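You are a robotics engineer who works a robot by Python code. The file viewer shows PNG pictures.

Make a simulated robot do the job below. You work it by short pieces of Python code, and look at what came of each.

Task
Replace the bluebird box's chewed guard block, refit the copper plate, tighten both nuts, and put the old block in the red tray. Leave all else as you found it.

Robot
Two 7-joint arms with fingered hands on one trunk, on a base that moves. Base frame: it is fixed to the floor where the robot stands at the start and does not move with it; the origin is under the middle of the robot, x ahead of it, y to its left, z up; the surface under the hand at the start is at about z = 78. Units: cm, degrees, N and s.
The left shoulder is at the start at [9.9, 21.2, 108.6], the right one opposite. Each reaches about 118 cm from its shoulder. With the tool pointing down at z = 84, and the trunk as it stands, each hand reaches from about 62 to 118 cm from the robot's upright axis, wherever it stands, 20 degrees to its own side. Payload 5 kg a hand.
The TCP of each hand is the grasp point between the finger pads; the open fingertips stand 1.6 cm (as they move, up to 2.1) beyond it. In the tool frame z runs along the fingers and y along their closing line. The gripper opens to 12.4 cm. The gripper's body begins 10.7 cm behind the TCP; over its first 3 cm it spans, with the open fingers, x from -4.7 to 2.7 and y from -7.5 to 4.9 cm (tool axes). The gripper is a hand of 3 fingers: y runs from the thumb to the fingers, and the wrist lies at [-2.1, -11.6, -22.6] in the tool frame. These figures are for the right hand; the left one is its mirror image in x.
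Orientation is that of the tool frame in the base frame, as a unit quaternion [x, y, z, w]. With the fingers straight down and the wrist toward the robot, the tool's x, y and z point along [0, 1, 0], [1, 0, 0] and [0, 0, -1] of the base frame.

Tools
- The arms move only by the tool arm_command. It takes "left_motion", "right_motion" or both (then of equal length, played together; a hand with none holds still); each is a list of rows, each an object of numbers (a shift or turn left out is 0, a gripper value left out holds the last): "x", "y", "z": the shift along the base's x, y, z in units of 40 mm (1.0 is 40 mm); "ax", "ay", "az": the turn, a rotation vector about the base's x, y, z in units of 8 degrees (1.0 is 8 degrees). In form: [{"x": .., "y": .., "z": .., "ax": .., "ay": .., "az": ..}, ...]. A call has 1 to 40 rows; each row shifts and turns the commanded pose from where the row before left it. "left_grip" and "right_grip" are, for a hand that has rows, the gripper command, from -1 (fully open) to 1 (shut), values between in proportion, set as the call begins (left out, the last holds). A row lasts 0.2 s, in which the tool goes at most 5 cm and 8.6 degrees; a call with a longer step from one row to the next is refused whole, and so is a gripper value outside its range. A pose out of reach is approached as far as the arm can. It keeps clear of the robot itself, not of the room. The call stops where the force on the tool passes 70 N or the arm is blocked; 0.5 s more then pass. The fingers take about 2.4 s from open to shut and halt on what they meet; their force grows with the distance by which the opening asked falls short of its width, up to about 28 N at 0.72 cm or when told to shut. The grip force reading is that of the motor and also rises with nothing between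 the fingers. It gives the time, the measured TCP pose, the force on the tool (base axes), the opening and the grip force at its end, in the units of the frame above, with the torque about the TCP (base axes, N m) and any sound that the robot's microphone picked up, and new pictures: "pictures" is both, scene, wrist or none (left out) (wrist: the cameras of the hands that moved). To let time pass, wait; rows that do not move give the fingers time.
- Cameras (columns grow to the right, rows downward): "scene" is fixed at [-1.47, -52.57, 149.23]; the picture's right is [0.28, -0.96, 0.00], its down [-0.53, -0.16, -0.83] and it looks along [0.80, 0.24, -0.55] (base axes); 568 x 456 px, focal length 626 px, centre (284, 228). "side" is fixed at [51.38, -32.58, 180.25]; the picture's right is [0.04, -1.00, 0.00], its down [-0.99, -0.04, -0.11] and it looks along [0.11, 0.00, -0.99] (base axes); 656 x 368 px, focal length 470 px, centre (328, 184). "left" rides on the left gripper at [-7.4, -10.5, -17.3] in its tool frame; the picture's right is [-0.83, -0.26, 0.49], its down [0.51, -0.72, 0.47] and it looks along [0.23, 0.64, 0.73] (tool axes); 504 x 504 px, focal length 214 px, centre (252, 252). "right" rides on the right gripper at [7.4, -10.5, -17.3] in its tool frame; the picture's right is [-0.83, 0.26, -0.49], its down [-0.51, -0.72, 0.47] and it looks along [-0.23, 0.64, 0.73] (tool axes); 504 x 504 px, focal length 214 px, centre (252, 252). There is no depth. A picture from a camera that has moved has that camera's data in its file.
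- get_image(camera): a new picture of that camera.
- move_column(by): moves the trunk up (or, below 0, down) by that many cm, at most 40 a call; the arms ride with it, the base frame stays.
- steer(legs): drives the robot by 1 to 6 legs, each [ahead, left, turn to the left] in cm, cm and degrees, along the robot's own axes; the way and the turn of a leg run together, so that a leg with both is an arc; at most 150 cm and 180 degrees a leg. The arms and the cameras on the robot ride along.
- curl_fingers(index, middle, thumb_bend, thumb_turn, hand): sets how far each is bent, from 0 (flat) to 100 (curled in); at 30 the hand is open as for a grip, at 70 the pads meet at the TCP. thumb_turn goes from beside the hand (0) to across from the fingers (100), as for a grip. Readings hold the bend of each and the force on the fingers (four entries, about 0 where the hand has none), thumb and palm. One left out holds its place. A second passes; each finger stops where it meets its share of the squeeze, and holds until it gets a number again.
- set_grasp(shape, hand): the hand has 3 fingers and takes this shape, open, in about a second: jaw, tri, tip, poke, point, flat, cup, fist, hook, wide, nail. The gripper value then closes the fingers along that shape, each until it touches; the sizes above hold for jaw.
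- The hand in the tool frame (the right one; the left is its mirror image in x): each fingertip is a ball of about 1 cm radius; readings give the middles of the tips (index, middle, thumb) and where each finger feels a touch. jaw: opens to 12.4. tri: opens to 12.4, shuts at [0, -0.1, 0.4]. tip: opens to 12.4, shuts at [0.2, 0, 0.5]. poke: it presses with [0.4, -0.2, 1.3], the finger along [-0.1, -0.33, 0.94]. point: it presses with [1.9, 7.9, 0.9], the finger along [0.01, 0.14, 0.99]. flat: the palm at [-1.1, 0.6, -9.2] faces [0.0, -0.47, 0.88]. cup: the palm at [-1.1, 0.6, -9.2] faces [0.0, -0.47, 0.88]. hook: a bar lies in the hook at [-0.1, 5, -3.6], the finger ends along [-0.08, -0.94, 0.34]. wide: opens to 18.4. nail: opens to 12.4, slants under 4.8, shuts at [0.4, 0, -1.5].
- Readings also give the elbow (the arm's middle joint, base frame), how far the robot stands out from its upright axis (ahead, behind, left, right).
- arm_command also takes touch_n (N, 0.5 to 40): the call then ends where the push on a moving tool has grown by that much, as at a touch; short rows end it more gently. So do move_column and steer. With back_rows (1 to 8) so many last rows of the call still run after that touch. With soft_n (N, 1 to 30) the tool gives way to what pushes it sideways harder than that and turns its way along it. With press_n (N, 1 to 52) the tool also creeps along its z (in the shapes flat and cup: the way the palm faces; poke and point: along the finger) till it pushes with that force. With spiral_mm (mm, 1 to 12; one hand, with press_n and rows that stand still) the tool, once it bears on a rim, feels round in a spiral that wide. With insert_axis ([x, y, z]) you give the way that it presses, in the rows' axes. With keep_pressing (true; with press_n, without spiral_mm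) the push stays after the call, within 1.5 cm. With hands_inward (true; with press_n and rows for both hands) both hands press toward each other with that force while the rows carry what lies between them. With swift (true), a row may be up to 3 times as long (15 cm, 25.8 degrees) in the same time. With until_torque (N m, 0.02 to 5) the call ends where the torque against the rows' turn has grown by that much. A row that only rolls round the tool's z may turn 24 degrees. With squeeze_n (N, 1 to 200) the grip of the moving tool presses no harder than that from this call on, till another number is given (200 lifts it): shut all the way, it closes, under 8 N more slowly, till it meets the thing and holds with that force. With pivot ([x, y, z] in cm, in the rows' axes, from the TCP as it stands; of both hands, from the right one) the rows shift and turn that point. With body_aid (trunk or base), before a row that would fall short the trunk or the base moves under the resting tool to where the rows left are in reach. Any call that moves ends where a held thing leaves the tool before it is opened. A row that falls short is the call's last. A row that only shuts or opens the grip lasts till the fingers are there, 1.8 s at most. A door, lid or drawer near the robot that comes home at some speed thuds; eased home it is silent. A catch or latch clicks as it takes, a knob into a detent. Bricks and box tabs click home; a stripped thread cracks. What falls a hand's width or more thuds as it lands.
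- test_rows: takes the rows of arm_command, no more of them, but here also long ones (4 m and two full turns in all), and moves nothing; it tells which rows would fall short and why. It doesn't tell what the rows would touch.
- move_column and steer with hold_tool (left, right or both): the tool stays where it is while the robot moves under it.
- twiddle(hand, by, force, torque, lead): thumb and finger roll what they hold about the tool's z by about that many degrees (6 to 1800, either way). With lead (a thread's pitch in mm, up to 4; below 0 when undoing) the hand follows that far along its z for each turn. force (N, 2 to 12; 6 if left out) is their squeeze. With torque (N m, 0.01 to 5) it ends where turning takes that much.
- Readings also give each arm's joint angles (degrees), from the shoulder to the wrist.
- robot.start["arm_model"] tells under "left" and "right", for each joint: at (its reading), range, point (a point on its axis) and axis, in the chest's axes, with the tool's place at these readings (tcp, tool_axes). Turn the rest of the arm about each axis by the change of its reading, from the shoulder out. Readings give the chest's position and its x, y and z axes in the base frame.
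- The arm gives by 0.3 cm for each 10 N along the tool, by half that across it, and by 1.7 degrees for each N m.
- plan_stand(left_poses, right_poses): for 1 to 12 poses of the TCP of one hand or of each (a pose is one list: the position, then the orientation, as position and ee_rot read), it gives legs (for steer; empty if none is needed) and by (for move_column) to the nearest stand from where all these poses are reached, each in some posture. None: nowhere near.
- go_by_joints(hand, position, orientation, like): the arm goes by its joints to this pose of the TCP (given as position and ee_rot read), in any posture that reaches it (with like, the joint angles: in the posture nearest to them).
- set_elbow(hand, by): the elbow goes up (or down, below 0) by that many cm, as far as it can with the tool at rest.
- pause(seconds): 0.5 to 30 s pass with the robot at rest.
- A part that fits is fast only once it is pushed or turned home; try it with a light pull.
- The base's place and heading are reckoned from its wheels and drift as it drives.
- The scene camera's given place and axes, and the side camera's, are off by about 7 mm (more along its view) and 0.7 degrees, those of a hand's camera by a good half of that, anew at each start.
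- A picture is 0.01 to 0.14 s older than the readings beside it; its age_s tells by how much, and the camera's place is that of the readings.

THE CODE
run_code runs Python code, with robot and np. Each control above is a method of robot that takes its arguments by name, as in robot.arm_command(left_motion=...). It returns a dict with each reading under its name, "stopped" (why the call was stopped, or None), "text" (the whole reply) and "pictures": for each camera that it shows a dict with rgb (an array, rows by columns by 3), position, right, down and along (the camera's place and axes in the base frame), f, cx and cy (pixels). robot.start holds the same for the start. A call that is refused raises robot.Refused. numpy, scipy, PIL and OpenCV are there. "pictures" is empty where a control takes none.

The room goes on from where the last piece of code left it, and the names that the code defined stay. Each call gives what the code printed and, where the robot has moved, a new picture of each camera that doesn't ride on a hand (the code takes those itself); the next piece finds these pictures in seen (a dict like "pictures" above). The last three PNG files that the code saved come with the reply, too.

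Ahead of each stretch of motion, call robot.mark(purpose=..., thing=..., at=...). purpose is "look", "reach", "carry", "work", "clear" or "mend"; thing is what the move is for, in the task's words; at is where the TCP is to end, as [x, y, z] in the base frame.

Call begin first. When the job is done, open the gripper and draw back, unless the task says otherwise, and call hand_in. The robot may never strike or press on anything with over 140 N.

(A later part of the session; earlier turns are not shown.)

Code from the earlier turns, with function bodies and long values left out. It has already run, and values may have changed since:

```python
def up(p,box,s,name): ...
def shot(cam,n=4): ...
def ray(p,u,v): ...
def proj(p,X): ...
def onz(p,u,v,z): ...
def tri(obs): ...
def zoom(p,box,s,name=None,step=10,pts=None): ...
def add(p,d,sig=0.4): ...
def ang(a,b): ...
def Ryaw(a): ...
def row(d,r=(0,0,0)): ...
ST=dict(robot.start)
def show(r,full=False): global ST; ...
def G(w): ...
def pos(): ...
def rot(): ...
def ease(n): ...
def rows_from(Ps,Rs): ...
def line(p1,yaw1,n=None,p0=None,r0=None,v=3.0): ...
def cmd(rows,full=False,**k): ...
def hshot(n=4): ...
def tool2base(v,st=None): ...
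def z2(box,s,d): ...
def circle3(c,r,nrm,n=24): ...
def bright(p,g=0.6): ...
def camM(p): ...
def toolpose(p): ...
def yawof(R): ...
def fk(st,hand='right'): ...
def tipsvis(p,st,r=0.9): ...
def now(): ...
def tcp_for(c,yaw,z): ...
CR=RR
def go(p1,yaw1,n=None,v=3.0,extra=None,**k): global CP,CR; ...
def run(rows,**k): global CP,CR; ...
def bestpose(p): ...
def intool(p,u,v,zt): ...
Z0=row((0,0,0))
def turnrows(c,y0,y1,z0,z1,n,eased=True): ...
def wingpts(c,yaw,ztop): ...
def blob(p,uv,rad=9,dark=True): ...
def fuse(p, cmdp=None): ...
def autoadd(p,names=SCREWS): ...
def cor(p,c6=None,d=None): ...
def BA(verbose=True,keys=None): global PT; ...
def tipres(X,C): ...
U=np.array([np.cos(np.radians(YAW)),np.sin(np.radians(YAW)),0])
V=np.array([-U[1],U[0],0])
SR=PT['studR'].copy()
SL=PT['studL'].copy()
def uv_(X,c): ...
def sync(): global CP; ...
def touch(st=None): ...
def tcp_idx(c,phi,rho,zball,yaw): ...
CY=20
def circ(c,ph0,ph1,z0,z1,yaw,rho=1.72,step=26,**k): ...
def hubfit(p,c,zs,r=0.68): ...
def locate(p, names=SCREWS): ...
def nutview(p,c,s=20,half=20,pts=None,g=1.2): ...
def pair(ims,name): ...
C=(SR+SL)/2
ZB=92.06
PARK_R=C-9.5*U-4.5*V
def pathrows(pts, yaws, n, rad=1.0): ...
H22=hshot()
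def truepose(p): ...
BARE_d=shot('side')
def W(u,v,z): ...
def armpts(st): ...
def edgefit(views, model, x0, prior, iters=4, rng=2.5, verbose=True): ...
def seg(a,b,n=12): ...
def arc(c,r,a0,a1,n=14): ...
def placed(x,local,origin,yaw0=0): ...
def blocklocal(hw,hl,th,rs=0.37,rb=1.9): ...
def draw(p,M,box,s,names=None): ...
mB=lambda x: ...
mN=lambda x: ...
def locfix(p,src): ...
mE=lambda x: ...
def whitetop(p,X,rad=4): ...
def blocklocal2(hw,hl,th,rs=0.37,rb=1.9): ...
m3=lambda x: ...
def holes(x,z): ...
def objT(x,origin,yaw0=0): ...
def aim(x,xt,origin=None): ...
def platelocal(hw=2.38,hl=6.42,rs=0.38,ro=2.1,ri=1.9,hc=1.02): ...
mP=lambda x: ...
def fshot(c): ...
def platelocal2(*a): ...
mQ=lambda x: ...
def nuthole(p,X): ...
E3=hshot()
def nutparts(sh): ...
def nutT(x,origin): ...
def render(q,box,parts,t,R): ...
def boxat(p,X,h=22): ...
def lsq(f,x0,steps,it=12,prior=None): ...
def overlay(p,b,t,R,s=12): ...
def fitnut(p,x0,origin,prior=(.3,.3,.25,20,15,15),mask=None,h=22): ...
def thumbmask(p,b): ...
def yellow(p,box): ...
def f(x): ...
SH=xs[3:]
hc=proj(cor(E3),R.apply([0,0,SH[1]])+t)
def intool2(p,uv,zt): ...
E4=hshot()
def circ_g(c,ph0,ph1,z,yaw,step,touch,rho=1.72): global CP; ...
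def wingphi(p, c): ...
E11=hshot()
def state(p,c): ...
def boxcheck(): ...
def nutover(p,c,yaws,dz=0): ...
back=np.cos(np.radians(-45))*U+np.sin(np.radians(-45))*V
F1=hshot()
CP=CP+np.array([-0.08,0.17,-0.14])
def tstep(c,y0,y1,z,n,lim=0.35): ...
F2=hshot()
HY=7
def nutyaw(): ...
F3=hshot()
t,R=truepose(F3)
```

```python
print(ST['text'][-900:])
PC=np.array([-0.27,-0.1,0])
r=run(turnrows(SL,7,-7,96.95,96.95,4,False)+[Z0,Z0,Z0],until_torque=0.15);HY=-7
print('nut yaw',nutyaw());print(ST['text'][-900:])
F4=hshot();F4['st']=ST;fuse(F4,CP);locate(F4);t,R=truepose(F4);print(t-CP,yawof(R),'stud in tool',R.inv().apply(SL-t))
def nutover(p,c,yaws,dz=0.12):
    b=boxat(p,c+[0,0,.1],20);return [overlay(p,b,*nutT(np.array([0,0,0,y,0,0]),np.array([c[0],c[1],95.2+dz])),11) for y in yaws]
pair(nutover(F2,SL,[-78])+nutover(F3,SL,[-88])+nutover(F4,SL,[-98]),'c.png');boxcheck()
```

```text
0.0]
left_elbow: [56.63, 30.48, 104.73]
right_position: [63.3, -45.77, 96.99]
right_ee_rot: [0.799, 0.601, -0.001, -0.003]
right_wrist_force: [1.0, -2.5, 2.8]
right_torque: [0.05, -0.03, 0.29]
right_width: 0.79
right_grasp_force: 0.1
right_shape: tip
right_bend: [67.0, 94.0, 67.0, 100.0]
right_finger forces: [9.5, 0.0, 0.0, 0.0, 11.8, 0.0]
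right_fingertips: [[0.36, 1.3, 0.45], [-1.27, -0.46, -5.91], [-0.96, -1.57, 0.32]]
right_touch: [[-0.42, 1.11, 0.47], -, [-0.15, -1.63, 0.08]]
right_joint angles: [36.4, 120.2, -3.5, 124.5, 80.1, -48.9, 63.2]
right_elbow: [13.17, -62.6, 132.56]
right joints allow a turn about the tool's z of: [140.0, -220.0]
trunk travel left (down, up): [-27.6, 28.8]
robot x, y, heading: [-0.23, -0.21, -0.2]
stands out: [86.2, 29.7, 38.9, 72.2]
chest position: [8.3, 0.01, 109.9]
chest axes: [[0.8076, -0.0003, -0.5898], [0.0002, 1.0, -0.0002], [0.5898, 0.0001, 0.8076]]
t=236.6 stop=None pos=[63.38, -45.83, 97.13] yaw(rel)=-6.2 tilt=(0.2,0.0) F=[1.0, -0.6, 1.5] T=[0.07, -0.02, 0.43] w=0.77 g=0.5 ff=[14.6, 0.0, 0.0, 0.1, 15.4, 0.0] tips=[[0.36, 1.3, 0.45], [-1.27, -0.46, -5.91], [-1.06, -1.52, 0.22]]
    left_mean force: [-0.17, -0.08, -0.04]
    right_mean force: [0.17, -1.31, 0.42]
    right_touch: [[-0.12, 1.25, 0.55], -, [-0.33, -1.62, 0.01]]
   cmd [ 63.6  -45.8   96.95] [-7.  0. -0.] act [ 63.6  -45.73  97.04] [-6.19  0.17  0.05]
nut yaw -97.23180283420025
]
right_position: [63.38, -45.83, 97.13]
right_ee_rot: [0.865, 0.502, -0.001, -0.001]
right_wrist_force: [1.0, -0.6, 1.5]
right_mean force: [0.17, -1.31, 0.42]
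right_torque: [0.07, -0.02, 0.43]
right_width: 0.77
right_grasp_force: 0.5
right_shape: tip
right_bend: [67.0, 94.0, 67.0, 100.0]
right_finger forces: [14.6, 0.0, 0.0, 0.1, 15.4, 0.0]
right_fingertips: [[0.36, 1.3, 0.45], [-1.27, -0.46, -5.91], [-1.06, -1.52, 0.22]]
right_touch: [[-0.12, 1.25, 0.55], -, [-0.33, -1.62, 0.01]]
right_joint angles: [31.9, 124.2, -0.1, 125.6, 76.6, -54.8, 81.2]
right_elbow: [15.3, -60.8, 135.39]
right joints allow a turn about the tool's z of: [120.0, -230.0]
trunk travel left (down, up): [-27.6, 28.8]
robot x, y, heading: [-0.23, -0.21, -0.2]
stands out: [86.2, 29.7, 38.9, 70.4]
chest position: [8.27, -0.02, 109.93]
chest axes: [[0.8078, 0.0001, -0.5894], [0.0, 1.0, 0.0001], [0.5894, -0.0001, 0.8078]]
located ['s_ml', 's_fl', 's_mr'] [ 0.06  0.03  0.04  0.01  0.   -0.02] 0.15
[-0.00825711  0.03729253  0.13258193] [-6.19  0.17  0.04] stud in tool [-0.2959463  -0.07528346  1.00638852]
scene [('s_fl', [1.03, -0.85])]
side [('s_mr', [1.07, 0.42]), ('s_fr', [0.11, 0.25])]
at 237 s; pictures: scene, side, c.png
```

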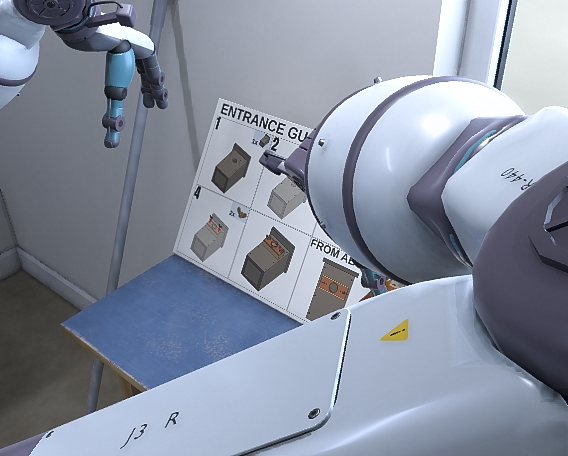

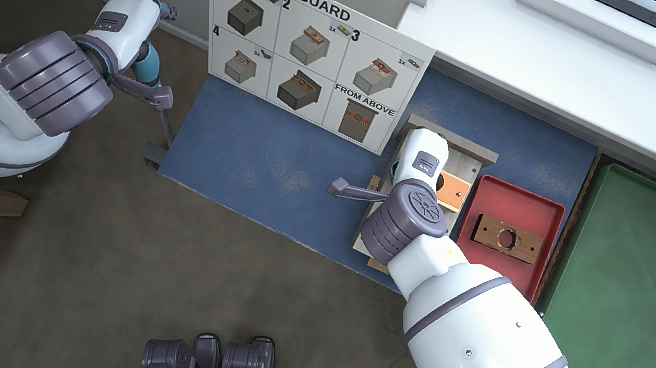

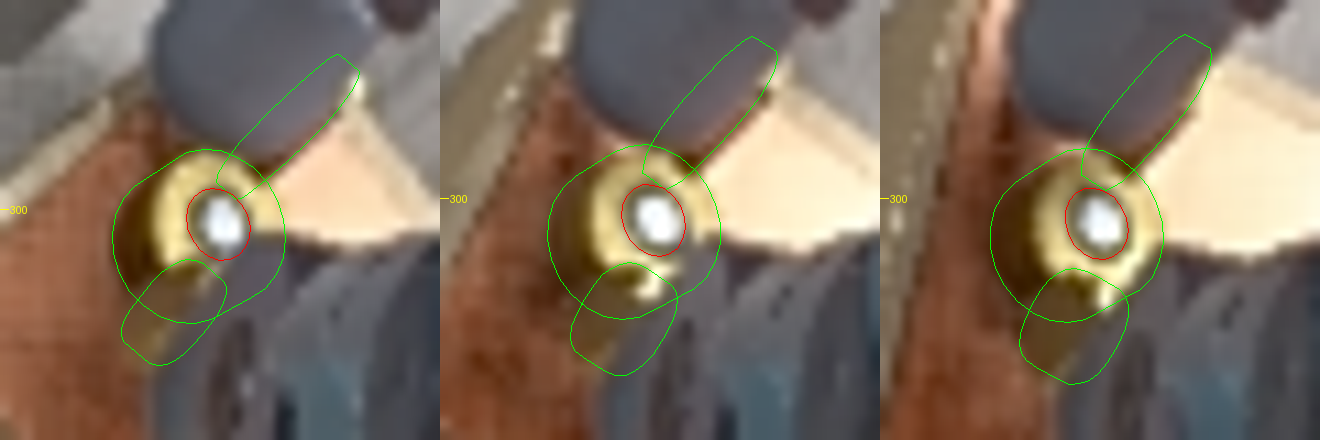

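```python
robot.mark(purpose='clear',thing='left wing nut',at=list(map(float,tcp_for(SL,22,99.6))))
PC=np.array([0.1,-0.1,0])
rows=turnrows(SL,-7,25,96.95,97.05,4,False)+[row((0,0,d)) for d in [0.6,1.0,1.0]]
run(rows,right_grip=G(1.8))
F5=hshot();F5['st']=ST;fuse(F5,CP);locate(F5)
obs=[(cor(p),*nuthole(p,PARK_R+[0.2,0.1,.9])) for p in [H22,BARE_d] if nuthole(p,PARK_R+[0.2,0.1,.9]) is not None]
print([uv_(onz(p,u,v,92.93),C) for p,u,v in obs])
x,e,b=fitnut(H22,[0.25,0.1,0,-15,0,0],PARK_R,prior=(.3,.3,.004,20,.1,.1));print(x.round(2),e)
pair(nutover(F5,SL,[-98])+[overlay(H22,b,*nutT(x,PARK_R),10)],'c.png')
```

```text
t=238.5 stop=None pos=[63.35, -45.99, 99.59] yaw(rel)=25.1 tilt=(0.5,0.2) F=[-0.6, -0.1, 0.0] T=[-0.04, 0.01, 0.01] w=1.83 g=0.0 ff=[0.0, 0.1, 0.0, 0.1, 0.0, 0.0] tips=[[0.17, 1.9, 0.42], [-1.29, -0.44, -5.69], [0.12, -1.96, 0.4]]
   cmd [ 63.48 -46.07  99.65] [25.  0. -0.] act [ 63.38 -45.84  99.66] [25.07  0.38  0.09]
located ['s_nl', 's_ml', 's_mr', 's_fr'] [ 0.04  0.03  0.02  0.05 -0.01 -0.05] 0.23
[array([-9.31, -4.28, 92.93]), array([-9.31, -4.27, 92.93])]
[  0.25   0.19   0.   -18.6   -0.02  -0.  ] 0.0321835791150834
at 238 s; pictures: scene, side, c.png
```

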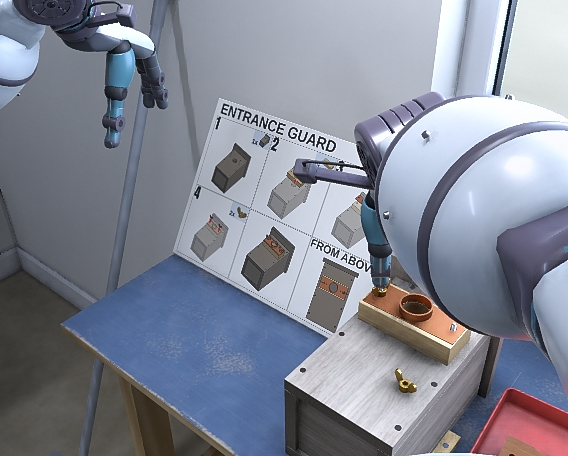

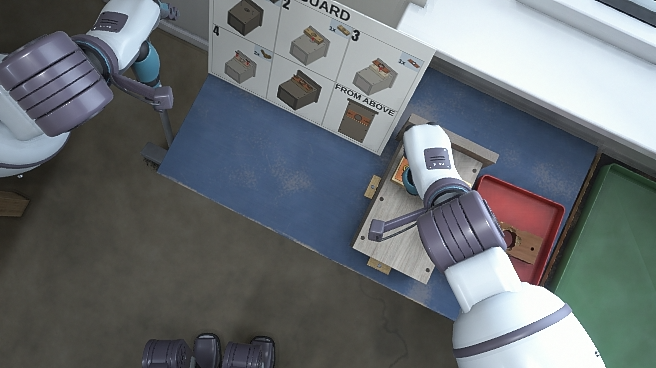

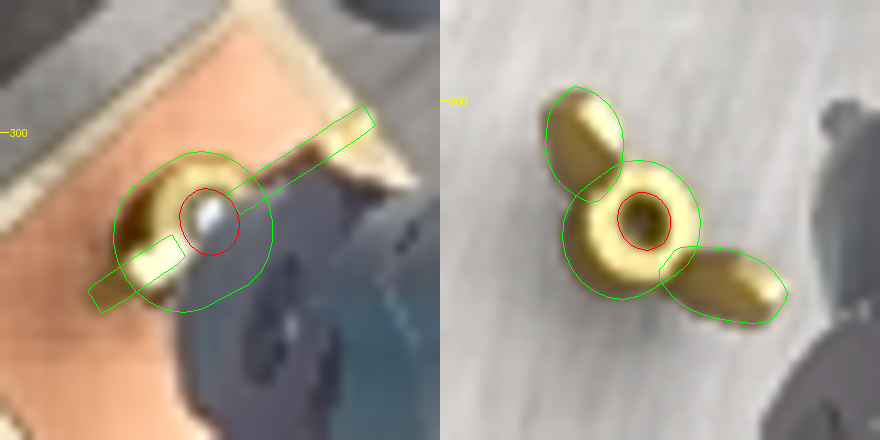

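```python
NRp=W(-9.3,-4.28,ZB);PC=np.array([0.42,-0.18,0]);RY=-17
robot.mark(purpose='reach',thing='right wing nut',at=list(map(float,tcp_for(NRp,RY,91.4))))
show(robot.set_grasp(shape='nail',hand='right'))
run(pathrows([tcp_for(NRp+2.5*U+2*V,-8,98.8),tcp_for(NRp,RY,96.3),tcp_for(NRp,RY,94.3)],[-8,RY,RY],14),right_grip=G(2.3))
G1=hshot();G1['st']=ST;fuse(G1,CP);locate(G1);t,R=truepose(G1);print(t-CP,yawof(R),'nut in tool',R.inv().apply(NRp+[0,0,.87]-t))
q=nuthole(G1,NRp+[0,0,.87]);print(q, None if q is None else intool2(G1,q,t[2]-92.93))
d=fshot('side');s=fshot('scene');boxcheck()
pair([zoom(bright(cor(G1),0.9),(210,250,290,340),8,pts=[NRp+[0,0,.87]]),zoom(cor(d),(385,140,485,220),8,pts=[SL,SR])],'c.png')
```

```text
t=239.4 stop=None pos=[63.34, -46.02, 99.58] yaw(rel)=25.0 tilt=(0.3,0.2) F=[0.3, -0.4, -0.1] T=[-0.02, -0.01, -0.01] w=11.46 g=0.1 ff=[0.0, 0.1, 0.1, 0.0, 0.0, 0.0] tips=[[0.05, 6.81, 0.38], [-1.29, -0.44, -5.69], [0.0, -7.17, 0.19]]
t=242.8 stop=None pos=[50.78, -51.36, 94.41] yaw(rel)=-16.7 tilt=(0.5,0.3) F=[-0.8, -0.3, 0.8] T=[-0.01, 0.02, -0.03] w=2.39 g=0.1 ff=[0.0, 0.1, 0.0, 0.1, 0.1, 0.1] tips=[[0.48, 2.28, -1.47], [-1.13, -0.36, -5.73], [0.29, -2.36, -1.56]]
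   cmd [ 50.92 -51.42  94.3 ] [-17.   0.  -0.] act [ 50.85 -51.35  94.31] [-16.81   0.42   0.28]
located ['s_nl', 's_ml'] [-0.01  0.11 -0.03  0.01 -0.03 -0.02] 0.2
[-0.07840407  0.15700523  0.00734493] [-16.73   0.46   0.3 ] nut in tool [ 0.35325992 -0.00379858  1.37702057]
[243.67227979 299.85686528] [ 0.36287762 -0.0179551   1.37734493]
scene []
side [('s_nl', [0.32, 0.14]), ('s_ml', [0.37, 0.15]), ('s_fl', [0.37, 0.19]), ('s_fr', [0.4, 0.47])]
at 243 s; pictures: scene, side, c.png
```

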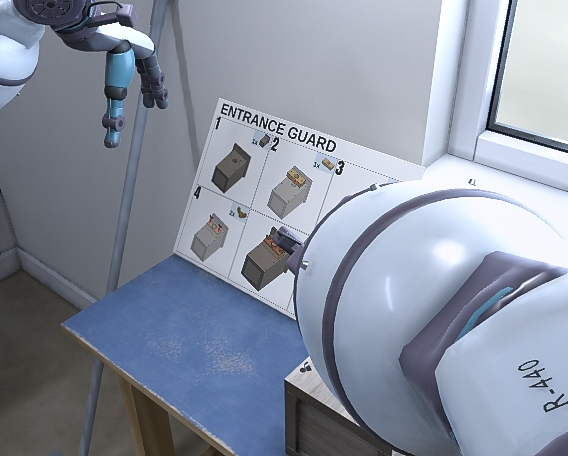

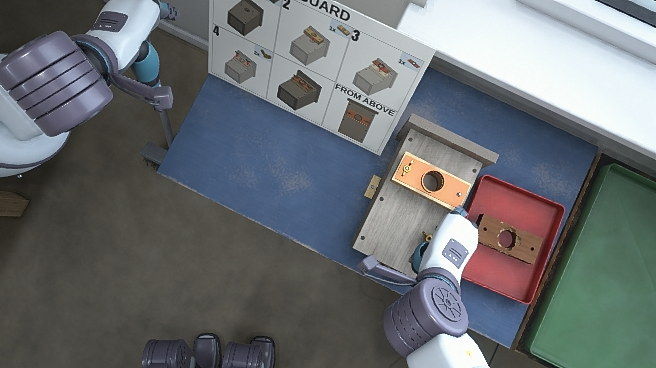

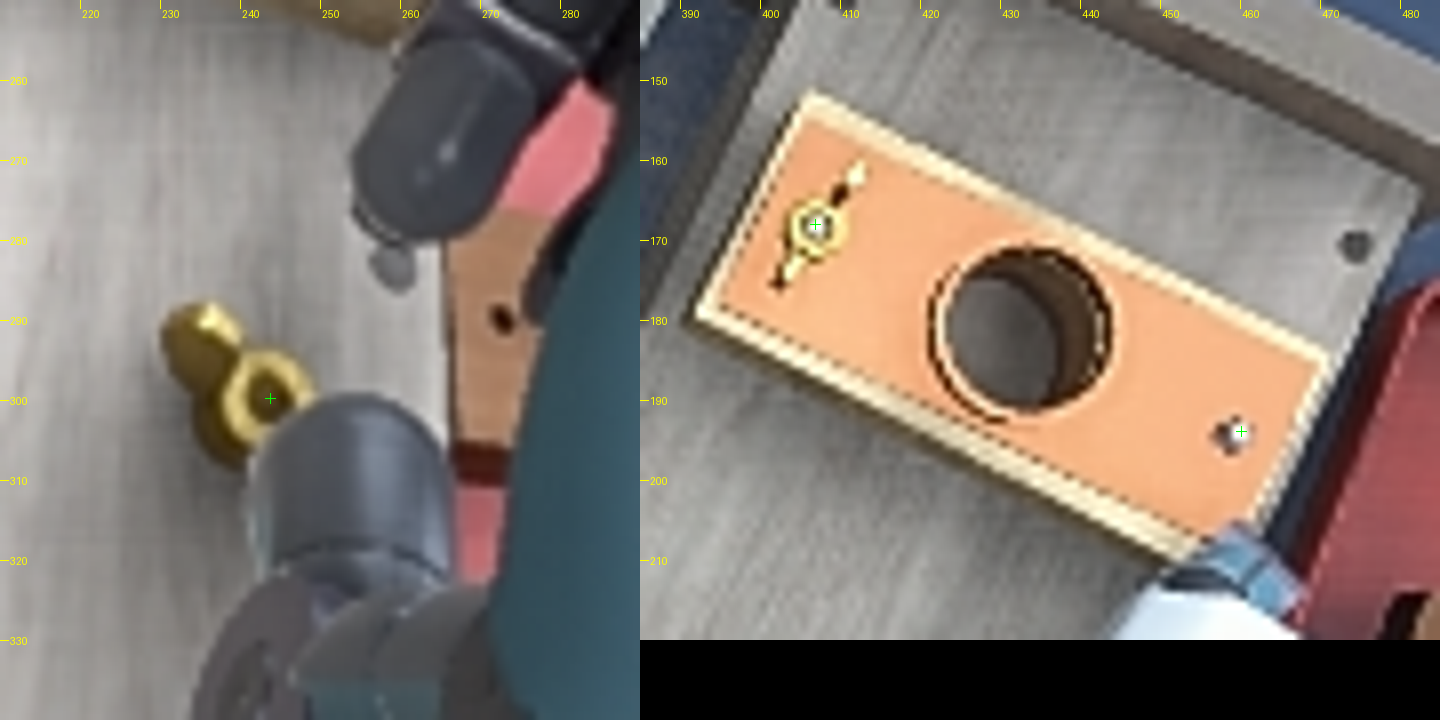

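```python
CP=CP+np.array([-0.08,0.15,0])
go(tcp_for(NRp,RY,91.72),RY,n=4)
r=cmd([Z0]*3,press_n=3)
r=cmd([Z0]*4,press_n=3,right_grip=1,squeeze_n=5)
sync();print(CP)
G2=hshot();G2['st']=ST;fuse(G2);locate(G2);print(truepose(G2)[0])
robot.mark(purpose='carry',thing='right wing nut',at=list(map(float,tcp_for(SR,45,95.0))))
run([row((0,0,0.8))]*3)
G3=hshot();G3['st']=ST;fuse(G3);locate(G3);print(truepose(G3)[0])
ims=[]
dz=truepose(G3)[0][2]-truepose(G2)[0][2]
for p,z,pz in [(G2,0,.02),(G3,dz-0.03,.04)]:
    x,e,b=fitnut(p,[0.1,0,z,RY,0,0],NRp,prior=(.3,.3,pz/5,20,15,15),mask=thumbmask);t,R=nutT(x,NRp);tp,Rp=truepose(p)
    print(x.round(2),e,'base in tool',Rp.inv().apply(t-tp).round(2),'axis',Rp.inv().apply(R.apply([0,0,1])).round(3));ims.append(overlay(p,b,t,R,10))
hc2=proj(cor(G3),R.apply([0,0,SH[1]])+t);print(hc2,intool2(G3,hc2,Rp.inv().apply(t-tp)[2]-0.87))
pair(ims+[zoom(bright(cor(E3),0.8),(235,267,279,311),10)],'c.png')
```

```text
t=243.9 stop=None pos=[50.75, -51.47, 91.73] yaw(rel)=-16.7 tilt=(0.6,0.4) F=[0.0, 0.4, 0.3] T=[-0.06, 0.01, 0.0] w=2.39 g=0.0 ff=[0.5, 0.1, 0.0, 0.0, 0.0, 0.1] tips=[[0.48, 2.28, -1.47], [-1.13, -0.36, -5.73], [0.29, -2.36, -1.56]]
    right_touch: [[0.55, 5.8, -3.4], -, -]
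   cmd [ 50.92 -51.42  91.72] [-17.   0.  -0.] act [ 50.94 -51.51  91.61] [-16.74   0.38   0.36]
t=244.9 stop=None pos=[50.79, -51.47, 91.63] yaw(rel)=-16.8 tilt=(0.2,0.2) F=[-0.5, -0.5, 0.9] T=[-0.08, -0.1, -0.03] w=2.39 g=0.1 ff=[2.1, 0.1, 0.0, 0.0, 0.0, 0.0] tips=[[0.48, 2.28, -1.47], [-1.13, -0.36, -5.73], [0.29, -2.36, -1.56]]
    left_mean force: [-0.02, -0.44, -0.04]
    right_mean force: [-0.72, 0.54, 0.6]
    right_touch: [[0.56, 6.0, -3.45], -, -]
t=247.3 stop=None pos=[50.78, -51.52, 91.47] yaw(rel)=-16.8 tilt=(0.2,0.3) F=[0.4, -0.9, 3.3] T=[0.0, -0.02, -0.05] w=0.91 g=4.5 ff=[5.4, 0.0, 0.0, 0.0, 3.7, 0.0] tips=[[0.6, 1.25, -1.57], [-1.23, -0.5, -6.85], [0.35, -1.78, -1.66]]
    left_mean force: [0.3, 0.03, 0.34]
    right_mean force: [0.23, -0.45, 3.18]
    right_touch: [[0.69, 0.83, -1.08], -, [0.58, -0.87, -1.51]]
[ 50.92272873 -51.41858095  91.35510121]
located ['s_nl', 's_ml'] [ 0.08  0.04 -0.06  0.02 -0.02 -0.02] 0.21
[ 50.91240022 -51.4923556   91.39704684]
t=248.3 stop=None pos=[50.86, -51.43, 93.7] yaw(rel)=-16.9 tilt=(0.4,0.2) F=[0.0, 0.1, 0.1] T=[0.04, -0.02, -0.01] w=0.88 g=5.3 ff=[3.1, 0.0, 0.0, 0.1, 2.8, 0.0] tips=[[0.6, 1.25, -1.57], [-1.23, -0.5, -6.85], [0.35, -1.78, -1.66]]
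    right_touch: [[0.56, 0.48, -1.35], -, [0.43, -0.92, -1.38]]
   cmd [ 50.92 -51.42  93.76] [-17.   0.  -0.] act [ 51.02 -51.59  93.69] [-16.75   0.37   0.1 ]
located ['s_nl', 's_ml', 's_nr'] [ 0.01  0.04 -0.    0.03 -0.03 -0.1 ] 0.25
[ 50.9649527  -51.47164434  93.69429986]
[ -0.03  -0.06   0.   -27.42  -2.81   7.16] 0.111114739328387 base in tool [ 0.41 -0.24 -0.66] axis [ 0.025  0.125 -0.992]
[  0.03  -0.02   2.27 -25.64  -1.92   3.55] 0.20153436687629864 base in tool [ 0.42 -0.22 -0.64] axis [ 0.021  0.06  -0.998]
[256.78311892 291.69593633] [ 0.49576784 -0.25640116 -1.50652735]
at 248 s; pictures: scene, side, c.png
```

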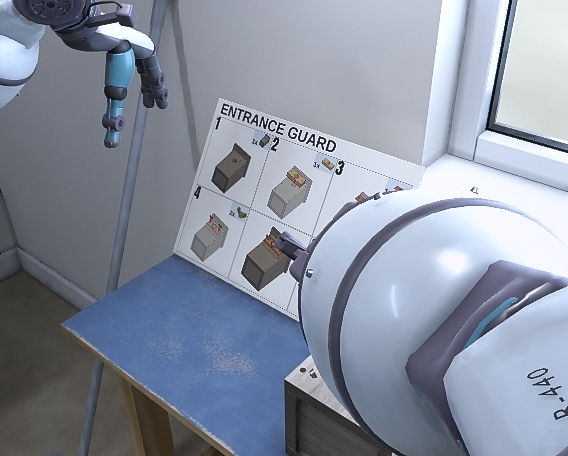

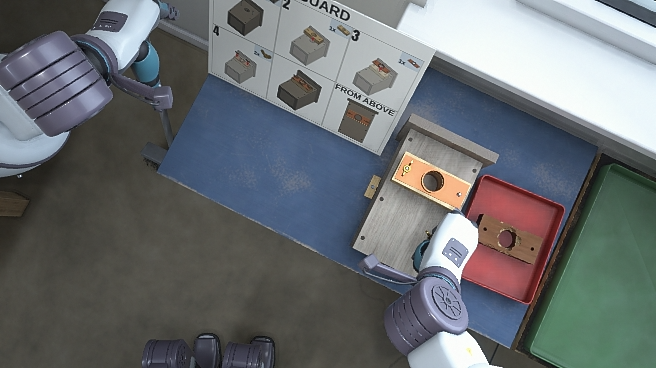

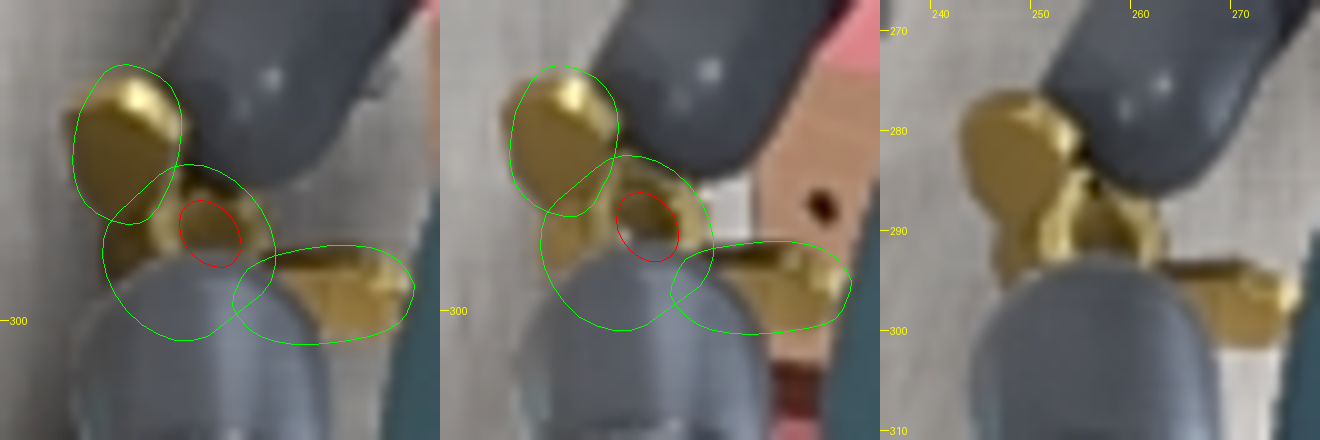

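```python
PC=np.array([0.48,-0.26,0])
a=uv_(CP,C)
run(pathrows([W(a[0]+0.1,a[1],96.0),W(a[0]+3,a[1]-.3,97.8),tcp_for(SR-1.5*U,38,97.6),tcp_for(SR,45,96.2)],[-14,2,38,45],15))
G4=hshot();G4['st']=ST;fuse(G4,CP);locate(G4);t4,R4=truepose(G4);print(t4-CP,yawof(R4),'stud in tool',R4.inv().apply(SR-t4))
pair([zoom(bright(cor(h),0.8),(225,260,290,325),10,pts=pp_) for h,pp_ in [(E4,[hc,SL,SL-[0,0,.95]]),(G4,[hc2,SR,SR-[0,0,.95]])]],'c.png')
```

```text
t=251.7 stop=None pos=[59.6, -55.99, 96.15] yaw(rel)=45.0 tilt=(0.3,0.2) F=[0.0, -0.1, -0.6] T=[-0.03, -0.01, -0.03] w=0.87 g=4.8 ff=[3.1, 0.0, 0.1, 0.0, 2.8, 0.0] tips=[[0.6, 1.25, -1.57], [-1.23, -0.5, -6.85], [0.35, -1.78, -1.66]]
    right_touch: [[0.39, 0.42, -1.35], -, [0.5, -0.86, -1.42]]
   cmd [ 59.63 -55.91  96.2 ] [45.  0. -0.] act [ 59.6  -55.96  96.2 ] [44.97  0.19  0.36]
located ['s_nl', 's_ml', 's_fl', 's_nr', 's_mr'] [ 0.09  0.   -0.03  0.07  0.   -0.09] 0.29
[ 0.09736363 -0.02804816 -0.03086175] [45.09  0.18  0.26] stud in tool [ 0.54179806 -0.33935709  0.09467553]
at 252 s; pictures: scene, side, c.png
```

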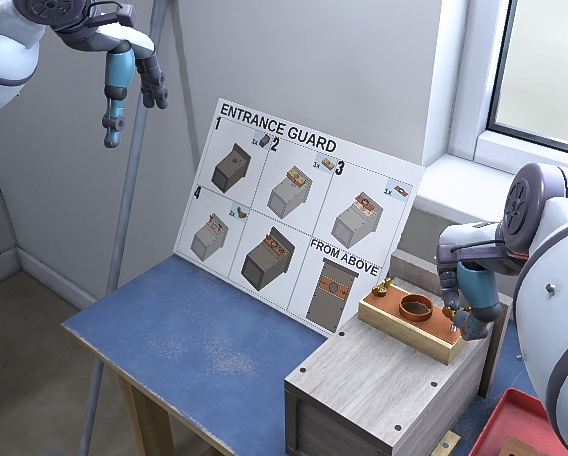

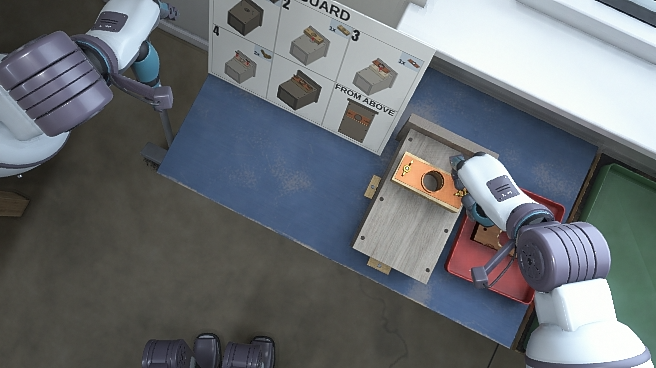

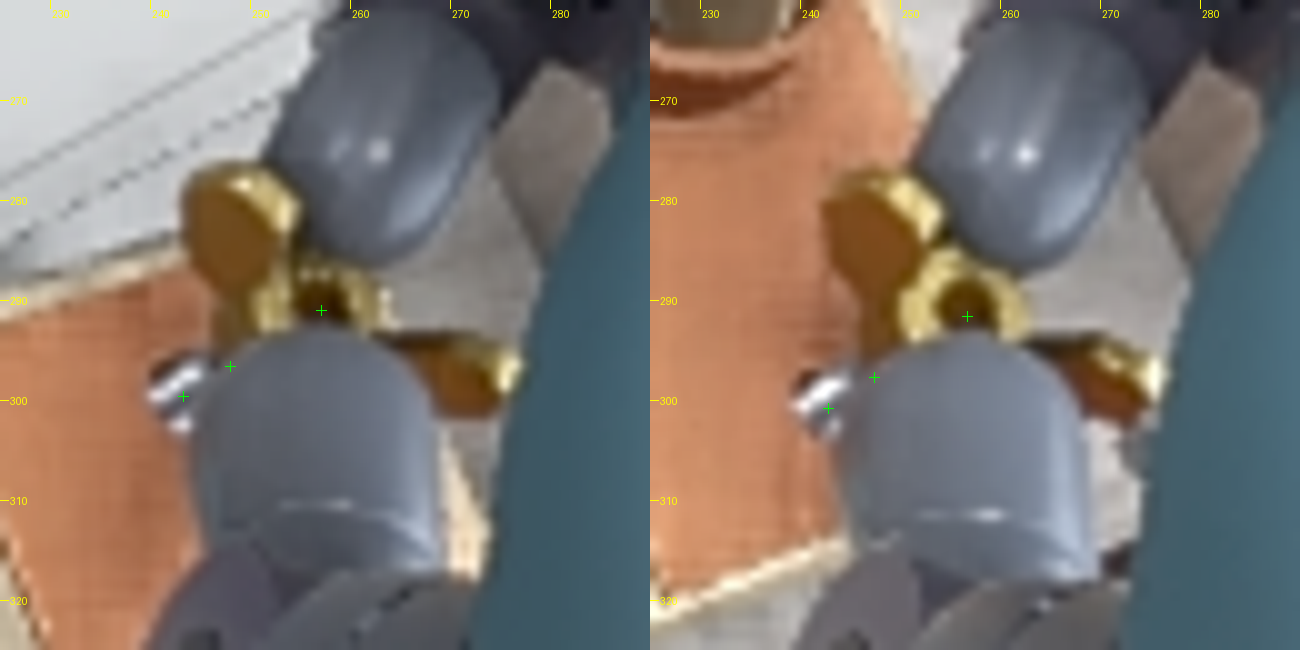

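```python
dl=R4.apply([0.045,-0.095,0])
r=run([row(dl+[0,0,-0.22]),row((0,0,-0.2))]+[row((0,0,-0.08))]*14,touch_n=2)
if r['stopped']: sync()
G5=hshot();G5['st']=ST;fuse(G5);locate(G5);t5,R5=truepose(G5);print(t5,CP,'stud in tool',R5.inv().apply(SR-t5))
pair([zoom(bright(cor(h),0.8),(225,260,290,325),10,pts=pp_) for h,pp_ in [(G4,[hc2]),(G5,[SR,SR+[0,0,.42]])]],'c.png')
```

```text
t=254.8 stop=stopped in row 13 (right hand): the force on the tool changed by as much as was asked; the commanded pose now lies on the row's line, as far along as the tool got pos=[59.4, -55.95, 95.04] yaw(rel)=44.8 tilt=(0.2,0.3) F=[0.9, -0.6, 1.4] T=[0.02, 0.0, 0.01] w=0.88 g=4.9 ff=[3.7, 0.1, 0.0, 0.1, 3.8, 0.0] tips=[[0.6, 1.25, -1.57], [-1.21, -0.44, -6.94], [0.35, -1.78, -1.66]]
    right_touch: [[0.51, 0.49, -1.44], -, [0.49, -0.91, -1.41]]
   cmd [ 59.52 -55.9   94.66] [45.  0. -0.] act [ 59.5  -55.87  95.03] [44.86  0.19  0.18]
located ['s_nl', 's_ml', 's_fl', 's_mr'] [ 0.08 -0.02 -0.01  0.05  0.01 -0.12] 0.21
[ 59.54562668 -55.93009721  95.03380548] [ 59.52312913 -55.89873031  94.99299211] stud in tool [ 0.47632204 -0.1762421  -1.04201503]
at 255 s; pictures: scene, side, c.png
```

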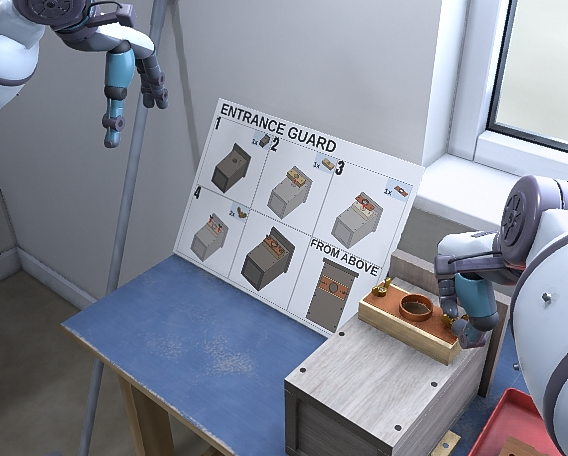

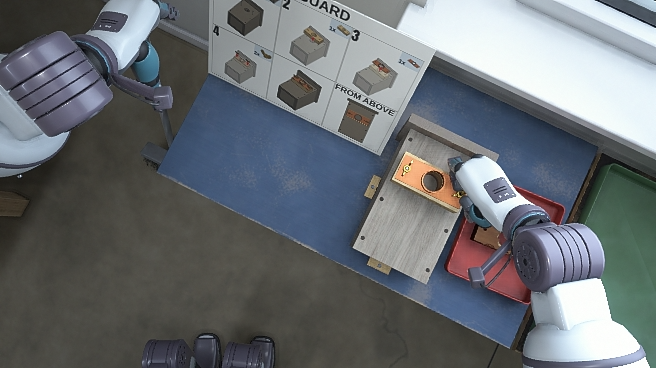

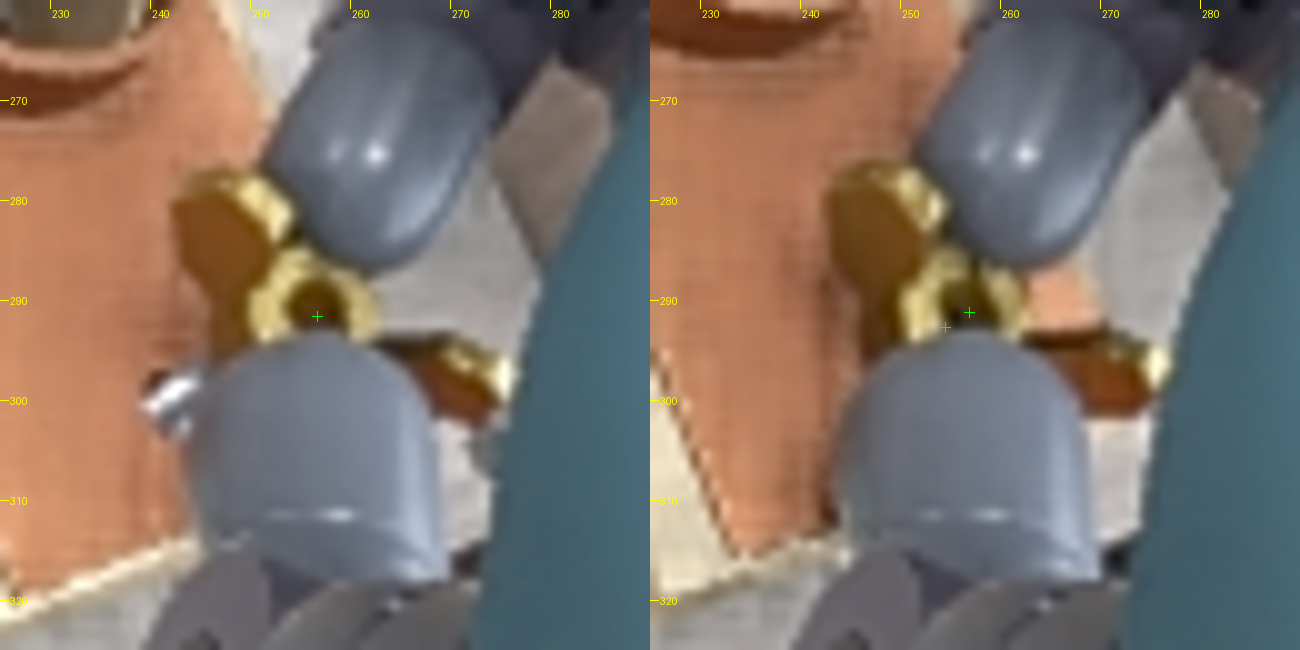

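```python
PC=np.array([0.47,-0.19,0])
SRc=SR+np.array([-0.02,0.01,0])
robot.mark(purpose='work',thing='right wing nut',at=list(map(float,tcp_for(SR,-45,94.9))))
r=run(turnrows(SRc,45,-45,CP[2],CP[2]-0.02,15)+[Z0],press_n=2.5,until_torque=0.3)
sync()
G6=hshot();G6['st']=ST;fuse(G6);locate(G6);t6,R6=truepose(G6);print(t6,CP,'stud in tool',R6.inv().apply(SR-t6))
pair([zoom(bright(cor(h),0.8),(225,260,290,325),10,pts=pp_) for h,pp_ in [(G5,[hc2]),(G6,[SR,SR+[0,0,.42]])]],'c.png')
```

```text
t=258.2 stop=None pos=[58.73, -55.95, 94.88] yaw(rel)=-45.2 tilt=(-0.1,0.2) F=[-4.0, -0.4, 2.0] T=[0.07, -0.1, 0.08] w=0.81 g=4.6 ff=[4.2, 0.0, 0.1, 0.0, 5.9, 0.1] tips=[[0.64, 1.1, -1.55], [-1.21, -0.44, -6.94], [0.35, -1.78, -1.66]]
    right_touch: [[0.36, 0.39, -1.4], -, [0.45, -0.96, -1.62]]
   cmd [ 58.82 -55.89  94.97] [-45.   0.  -0.] act [ 58.74 -56.05  94.93] [-45.11  -0.19   0.05]
located ['s_ml', 's_fl', 's_nr', 's_fr'] [ 0.1   0.1  -0.02  0.03 -0.04 -0.14] 0.21
[ 58.85005215 -55.90588782  94.88211149] [ 58.82253132 -55.89334405  94.84416322] stud in tool [ 0.46656936 -0.19725822 -1.19435151]
at 258 s; pictures: scene, side, c.png
```

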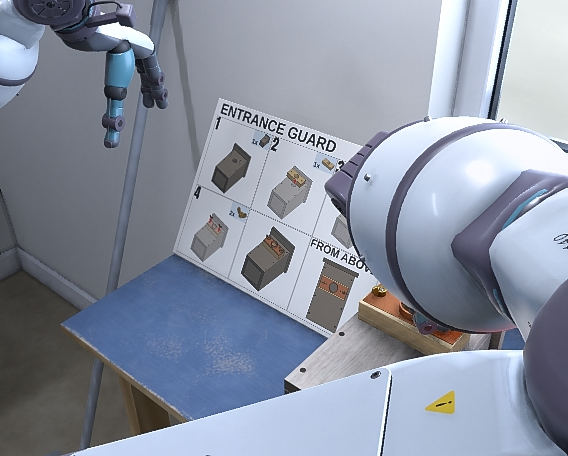

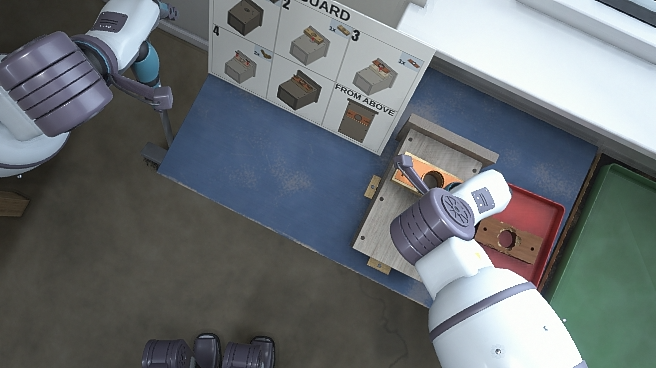

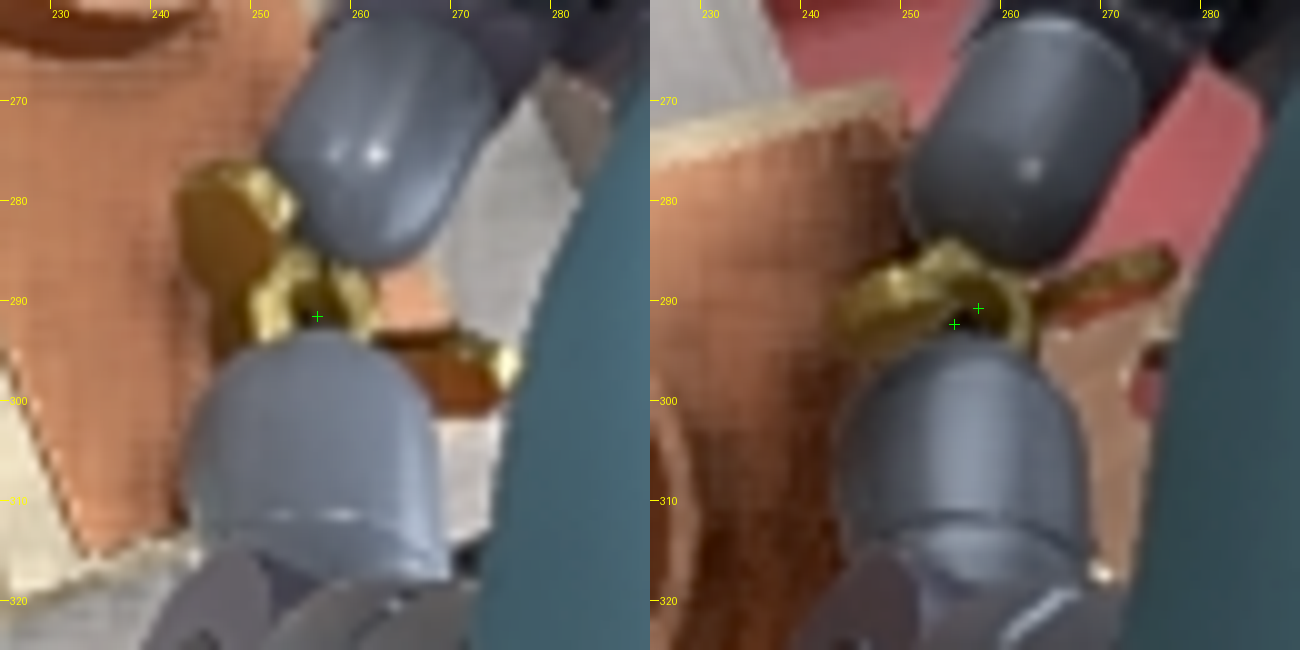

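```python
IDX=np.array([0.0,4.72,0.52])
robot.mark(purpose='reach',thing='right wing nut',at=list(map(float,tcp_idx(SR,-15,1.8,96.95,CY))))
run([Z0,Z0]+[row((0,0,d)) for d in [0.5,1.2,1.7,1.4]],right_grip=G(2.2))
show(robot.set_grasp(shape='tip',hand='right'))
tg=tcp_idx(SR,-12,1.85,96.95,CY)
run(pathrows([tg+[0,0,2.3]],[CY],11),right_grip=G(7.5))
G7=hshot();G7['st']=ST;fuse(G7,CP);locate(G7);print(truepose(G7)[0]-CP)
pair(nutover(G7,SR,[-12],dz=0.52)+[nutview(G7,SR,11,pts=[SR+[0,0,k*0.5] for k in [-2,-1,1,2]],g=.9)],'c.png')
```

```text
t=261.6 stop=None pos=[58.7, -55.91, 99.68] yaw(rel)=-45.2 tilt=(-0.2,0.2) F=[-0.7, 0.3, 0.1] T=[0.03, 0.0, -0.01] w=2.3 g=0.0 ff=[0.0, 0.0, 0.0, 0.1, 0.0, 0.0] tips=[[0.54, 2.19, -1.43], [-1.26, -0.5, -5.73], [0.28, -2.2, -1.62]]
   cmd [ 58.82 -55.89  99.64] [-45.   0.  -0.] act [ 58.96 -55.9   99.77] [-45.08  -0.14   0.08]
t=262.4 stop=None pos=[58.72, -55.93, 99.65] yaw(rel)=-45.2 tilt=(-0.1,0.2) F=[-0.6, 0.4, 0.5] T=[0.01, 0.04, 0.01] w=11.22 g=0.1 ff=[0.1, 0.0, 0.0, 0.1, 0.0, 0.1] tips=[[-0.03, 7.0, 0.34], [-1.26, -0.5, -5.73], [-0.03, -7.12, 0.31]]
t=265.2 stop=None pos=[56.03, -56.44, 99.89] yaw(rel)=20.0 tilt=(0.2,0.0) F=[-0.3, -0.1, 1.3] T=[0.02, -0.01, 0.02] w=7.57 g=0.0 ff=[0.1, 0.0, 0.1, 0.1, 0.0, 0.0] tips=[[-0.05, 4.66, 0.46], [-1.2, -0.54, -5.66], [-0.02, -4.92, 0.46]]
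   cmd [ 56.01 -56.34  99.77] [20.  0. -0.] act [ 55.9  -56.48  99.81] [19.98  0.31  0.02]
located ['s_nl', 's_ml', 's_fl', 's_nr', 's_mr', 's_fr'] [ 0.07  0.   -0.01  0.1  -0.01 -0.18] 0.14
[ 0.08355582 -0.07316992  0.06050304]
at 265 s; pictures: scene, side, c.png
```

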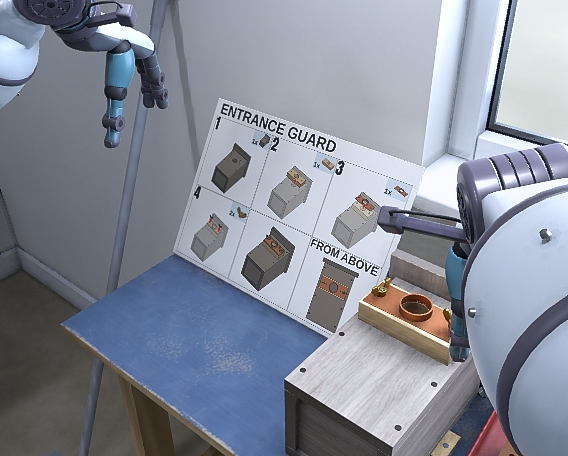

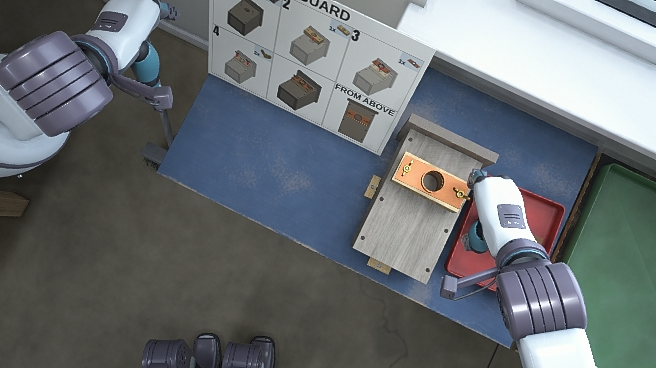

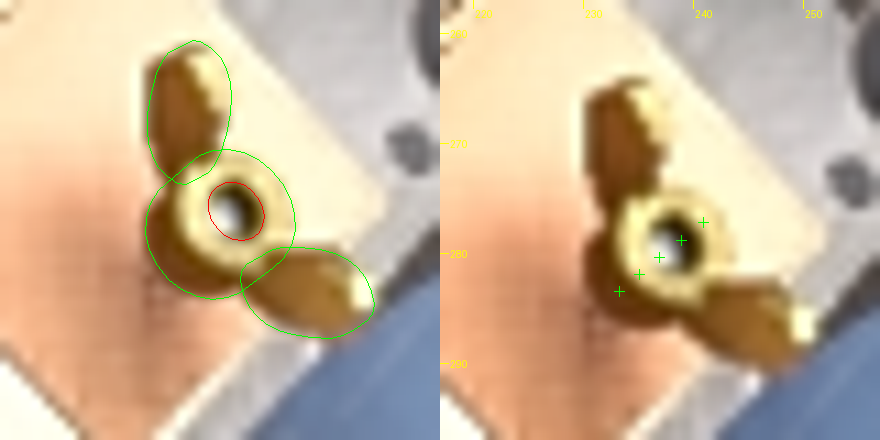

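```python
CP=CP+np.array([0.06,-0.05,0.0])
IDX=np.array([-0.04,4.7,0.5])
go(tcp_idx(SR,-17,1.8,96.95,CY),CY,n=4)
robot.mark(purpose='work',thing='right wing nut',at=list(map(float,tcp_idx(SR,-80,1.72,96.7,CY))))
circ(SR,-17,-720,96.95,96.8,CY)
r=circ(SR,-720,-1400,96.8,96.72,CY)
PH=-1400;LOG=[(PH,r['right_finger forces'][0])]
while r['right_finger forces'][0]<3.0 and PH>-1700:
    st_=70 if PH>-1420 else 25
    phs=np.linspace(PH,PH-st_,5 if st_>30 else 3);Ps=[tcp_idx(SR,a,1.72,96.72,CY) for a in phs];Ps[0]=CP
    r=run(rows_from(Ps,[CR]*len(Ps)));PH-=st_;LOG.append((PH,r['right_finger forces'][0]))
print(LOG)
G8=hshot();G8['st']=ST;fuse(G8,CP);locate(G8);state(G8,SR)
pair(nutover(G8,SR,[PH-30+90])+[nutview(G8,SR,11,pts=[SR+[0,0,k*0.5] for k in [-2,-1,1,2]],g=.9)],'c.png')
```

```text
t=266.4 stop=None pos=[55.7, -56.53, 97.39] yaw(rel)=20.1 tilt=(0.2,0.0) F=[-0.1, -0.5, 0.1] T=[-0.03, 0.02, -0.02] w=7.57 g=0.0 ff=[0.0, 0.0, 0.1, 0.0, 0.0, 0.0] tips=[[-0.05, 4.66, 0.46], [-1.2, -0.54, -5.66], [-0.02, -4.92, 0.46]]
   cmd [ 55.89 -56.4   97.45] [20.  0. -0.] act [ 55.8  -56.47  97.55] [20.08  0.19 -0.01]
t=272.8 stop=None pos=[55.83, -56.01, 97.21] yaw(rel)=20.3 tilt=(0.3,0.2) F=[1.9, 1.1, -0.1] T=[0.02, -0.02, 0.04] w=7.6 g=0.1 ff=[1.7, 0.0, 0.1, 0.0, 0.0, 0.1] tips=[[0.02, 4.92, 0.34], [-1.2, -0.54, -5.66], [-0.02, -4.92, 0.46]]
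    right_touch: [[-0.57, 4.36, 0.35], -, -]
   cmd [ 56.1  -55.91  97.3 ] [20.  0. -0.] act [ 56.03 -55.95  97.18] [20.2   0.19 -0.05]
t=279.0 stop=None pos=[55.82, -54.7, 97.11] yaw(rel)=20.3 tilt=(0.3,0.2) F=[-0.5, 1.8, -0.5] T=[0.02, 0.03, 0.13] w=7.66 g=0.1 ff=[1.9, 0.0, 0.1, 0.0, 0.0, 0.0] tips=[[-0.06, 4.98, 0.55], [-1.2, -0.54, -5.66], [-0.02, -4.92, 0.46]]
    right_touch: [[-0.81, 4.86, 0.52], -, -]
   cmd [ 56.17 -54.74  97.22] [20.  0. -0.] act [ 56.09 -54.68  97.33] [20.22  0.19 -0.05]
t=280.4 stop=None pos=[55.54, -56.5, 97.24] yaw(rel)=20.3 tilt=(0.2,0.2) F=[3.2, 1.2, 0.0] T=[-0.01, 0.01, 0.07] w=7.65 g=0.1 ff=[1.6, 0.1, 0.0, 0.0, 0.0, 0.0] tips=[[-0.07, 4.74, 0.47], [-1.2, -0.54, -5.66], [-0.02, -4.92, 0.46]]
    right_touch: [[-0.22, 4.0, 0.45], -, -]
   cmd [ 55.54 -56.61  97.22] [20.  0. -0.] act [ 55.56 -56.59  97.1 ] [20.21  0.23  0.04]
t=281.7 stop=None pos=[54.66, -56.9, 97.27] yaw(rel)=20.1 tilt=(0.2,-0.1) F=[1.9, -0.8, 0.7] T=[0.01, -0.04, 0.0] w=7.99 g=0.0 ff=[2.1, 0.1, 0.0, 0.1, 0.1, 0.0] tips=[[-0.1, 4.78, 0.53], [-1.2, -0.54, -5.66], [-0.02, -4.92, 0.46]]
    right_touch: [[0.17, 4.0, 0.68], -, -]
   cmd [ 54.86 -56.91  97.22] [20.  0. -0.] act [ 54.8  -56.89  97.16] [20.01  0.22 -0.  ]
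t=282.5 stop=None pos=[54.04, -57.04, 97.19] yaw(rel)=20.0 tilt=(0.2,0.0) F=[2.6, -1.4, -0.1] T=[0.03, -0.01, -0.01] w=7.45 g=0.0 ff=[2.4, 0.1, 0.0, 0.1, 0.1, 0.0] tips=[[0.01, 4.78, 0.36], [-1.2, -0.54, -5.66], [-0.02, -4.92, 0.46]]
    right_touch: [[0.51, 4.08, 0.41], -, -]
   cmd [ 54.12 -56.9   97.22] [20.  0. -0.] act [ 54.13 -57.03  97.13] [20.05  0.16  0.08]
t=283.3 stop=None pos=[53.4, -56.65, 97.18] yaw(rel)=19.9 tilt=(0.0,-0.0) F=[4.6, -2.3, 0.3] T=[-0.03, -0.01, -0.15] w=7.77 g=0.2 ff=[4.4, 0.0, 0.1, 0.0, 0.0, 0.0] tips=[[-0.05, 4.89, 0.52], [-1.2, -0.54, -5.66], [-0.02, -4.92, 0.46]]
    right_touch: [[0.61, 4.59, 0.37], -, -]
   cmd [ 53.45 -56.57  97.22] [20.  0. -0.] act [ 53.6  -56.77  97.26] [19.85  0.15 -0.09]
[(-1400, 1.9), (-1470, 1.6), (-1495, 2.1), (-1520, 2.4), (-1545, 4.4)]
located ['s_nl', 's_ml', 's_nr', 's_mr'] [ 0.09 -0.01 -0.02  0.06 -0.02 -0.15] 0.16
ball rho=1.63 phi=-94 z=96.67 contact r=1.27 phi=-118 torque=-0.059 ff=4.4 true-CP [ 0.14 -0.09 -0.02]
at 283 s; pictures: scene, side, c.png
```

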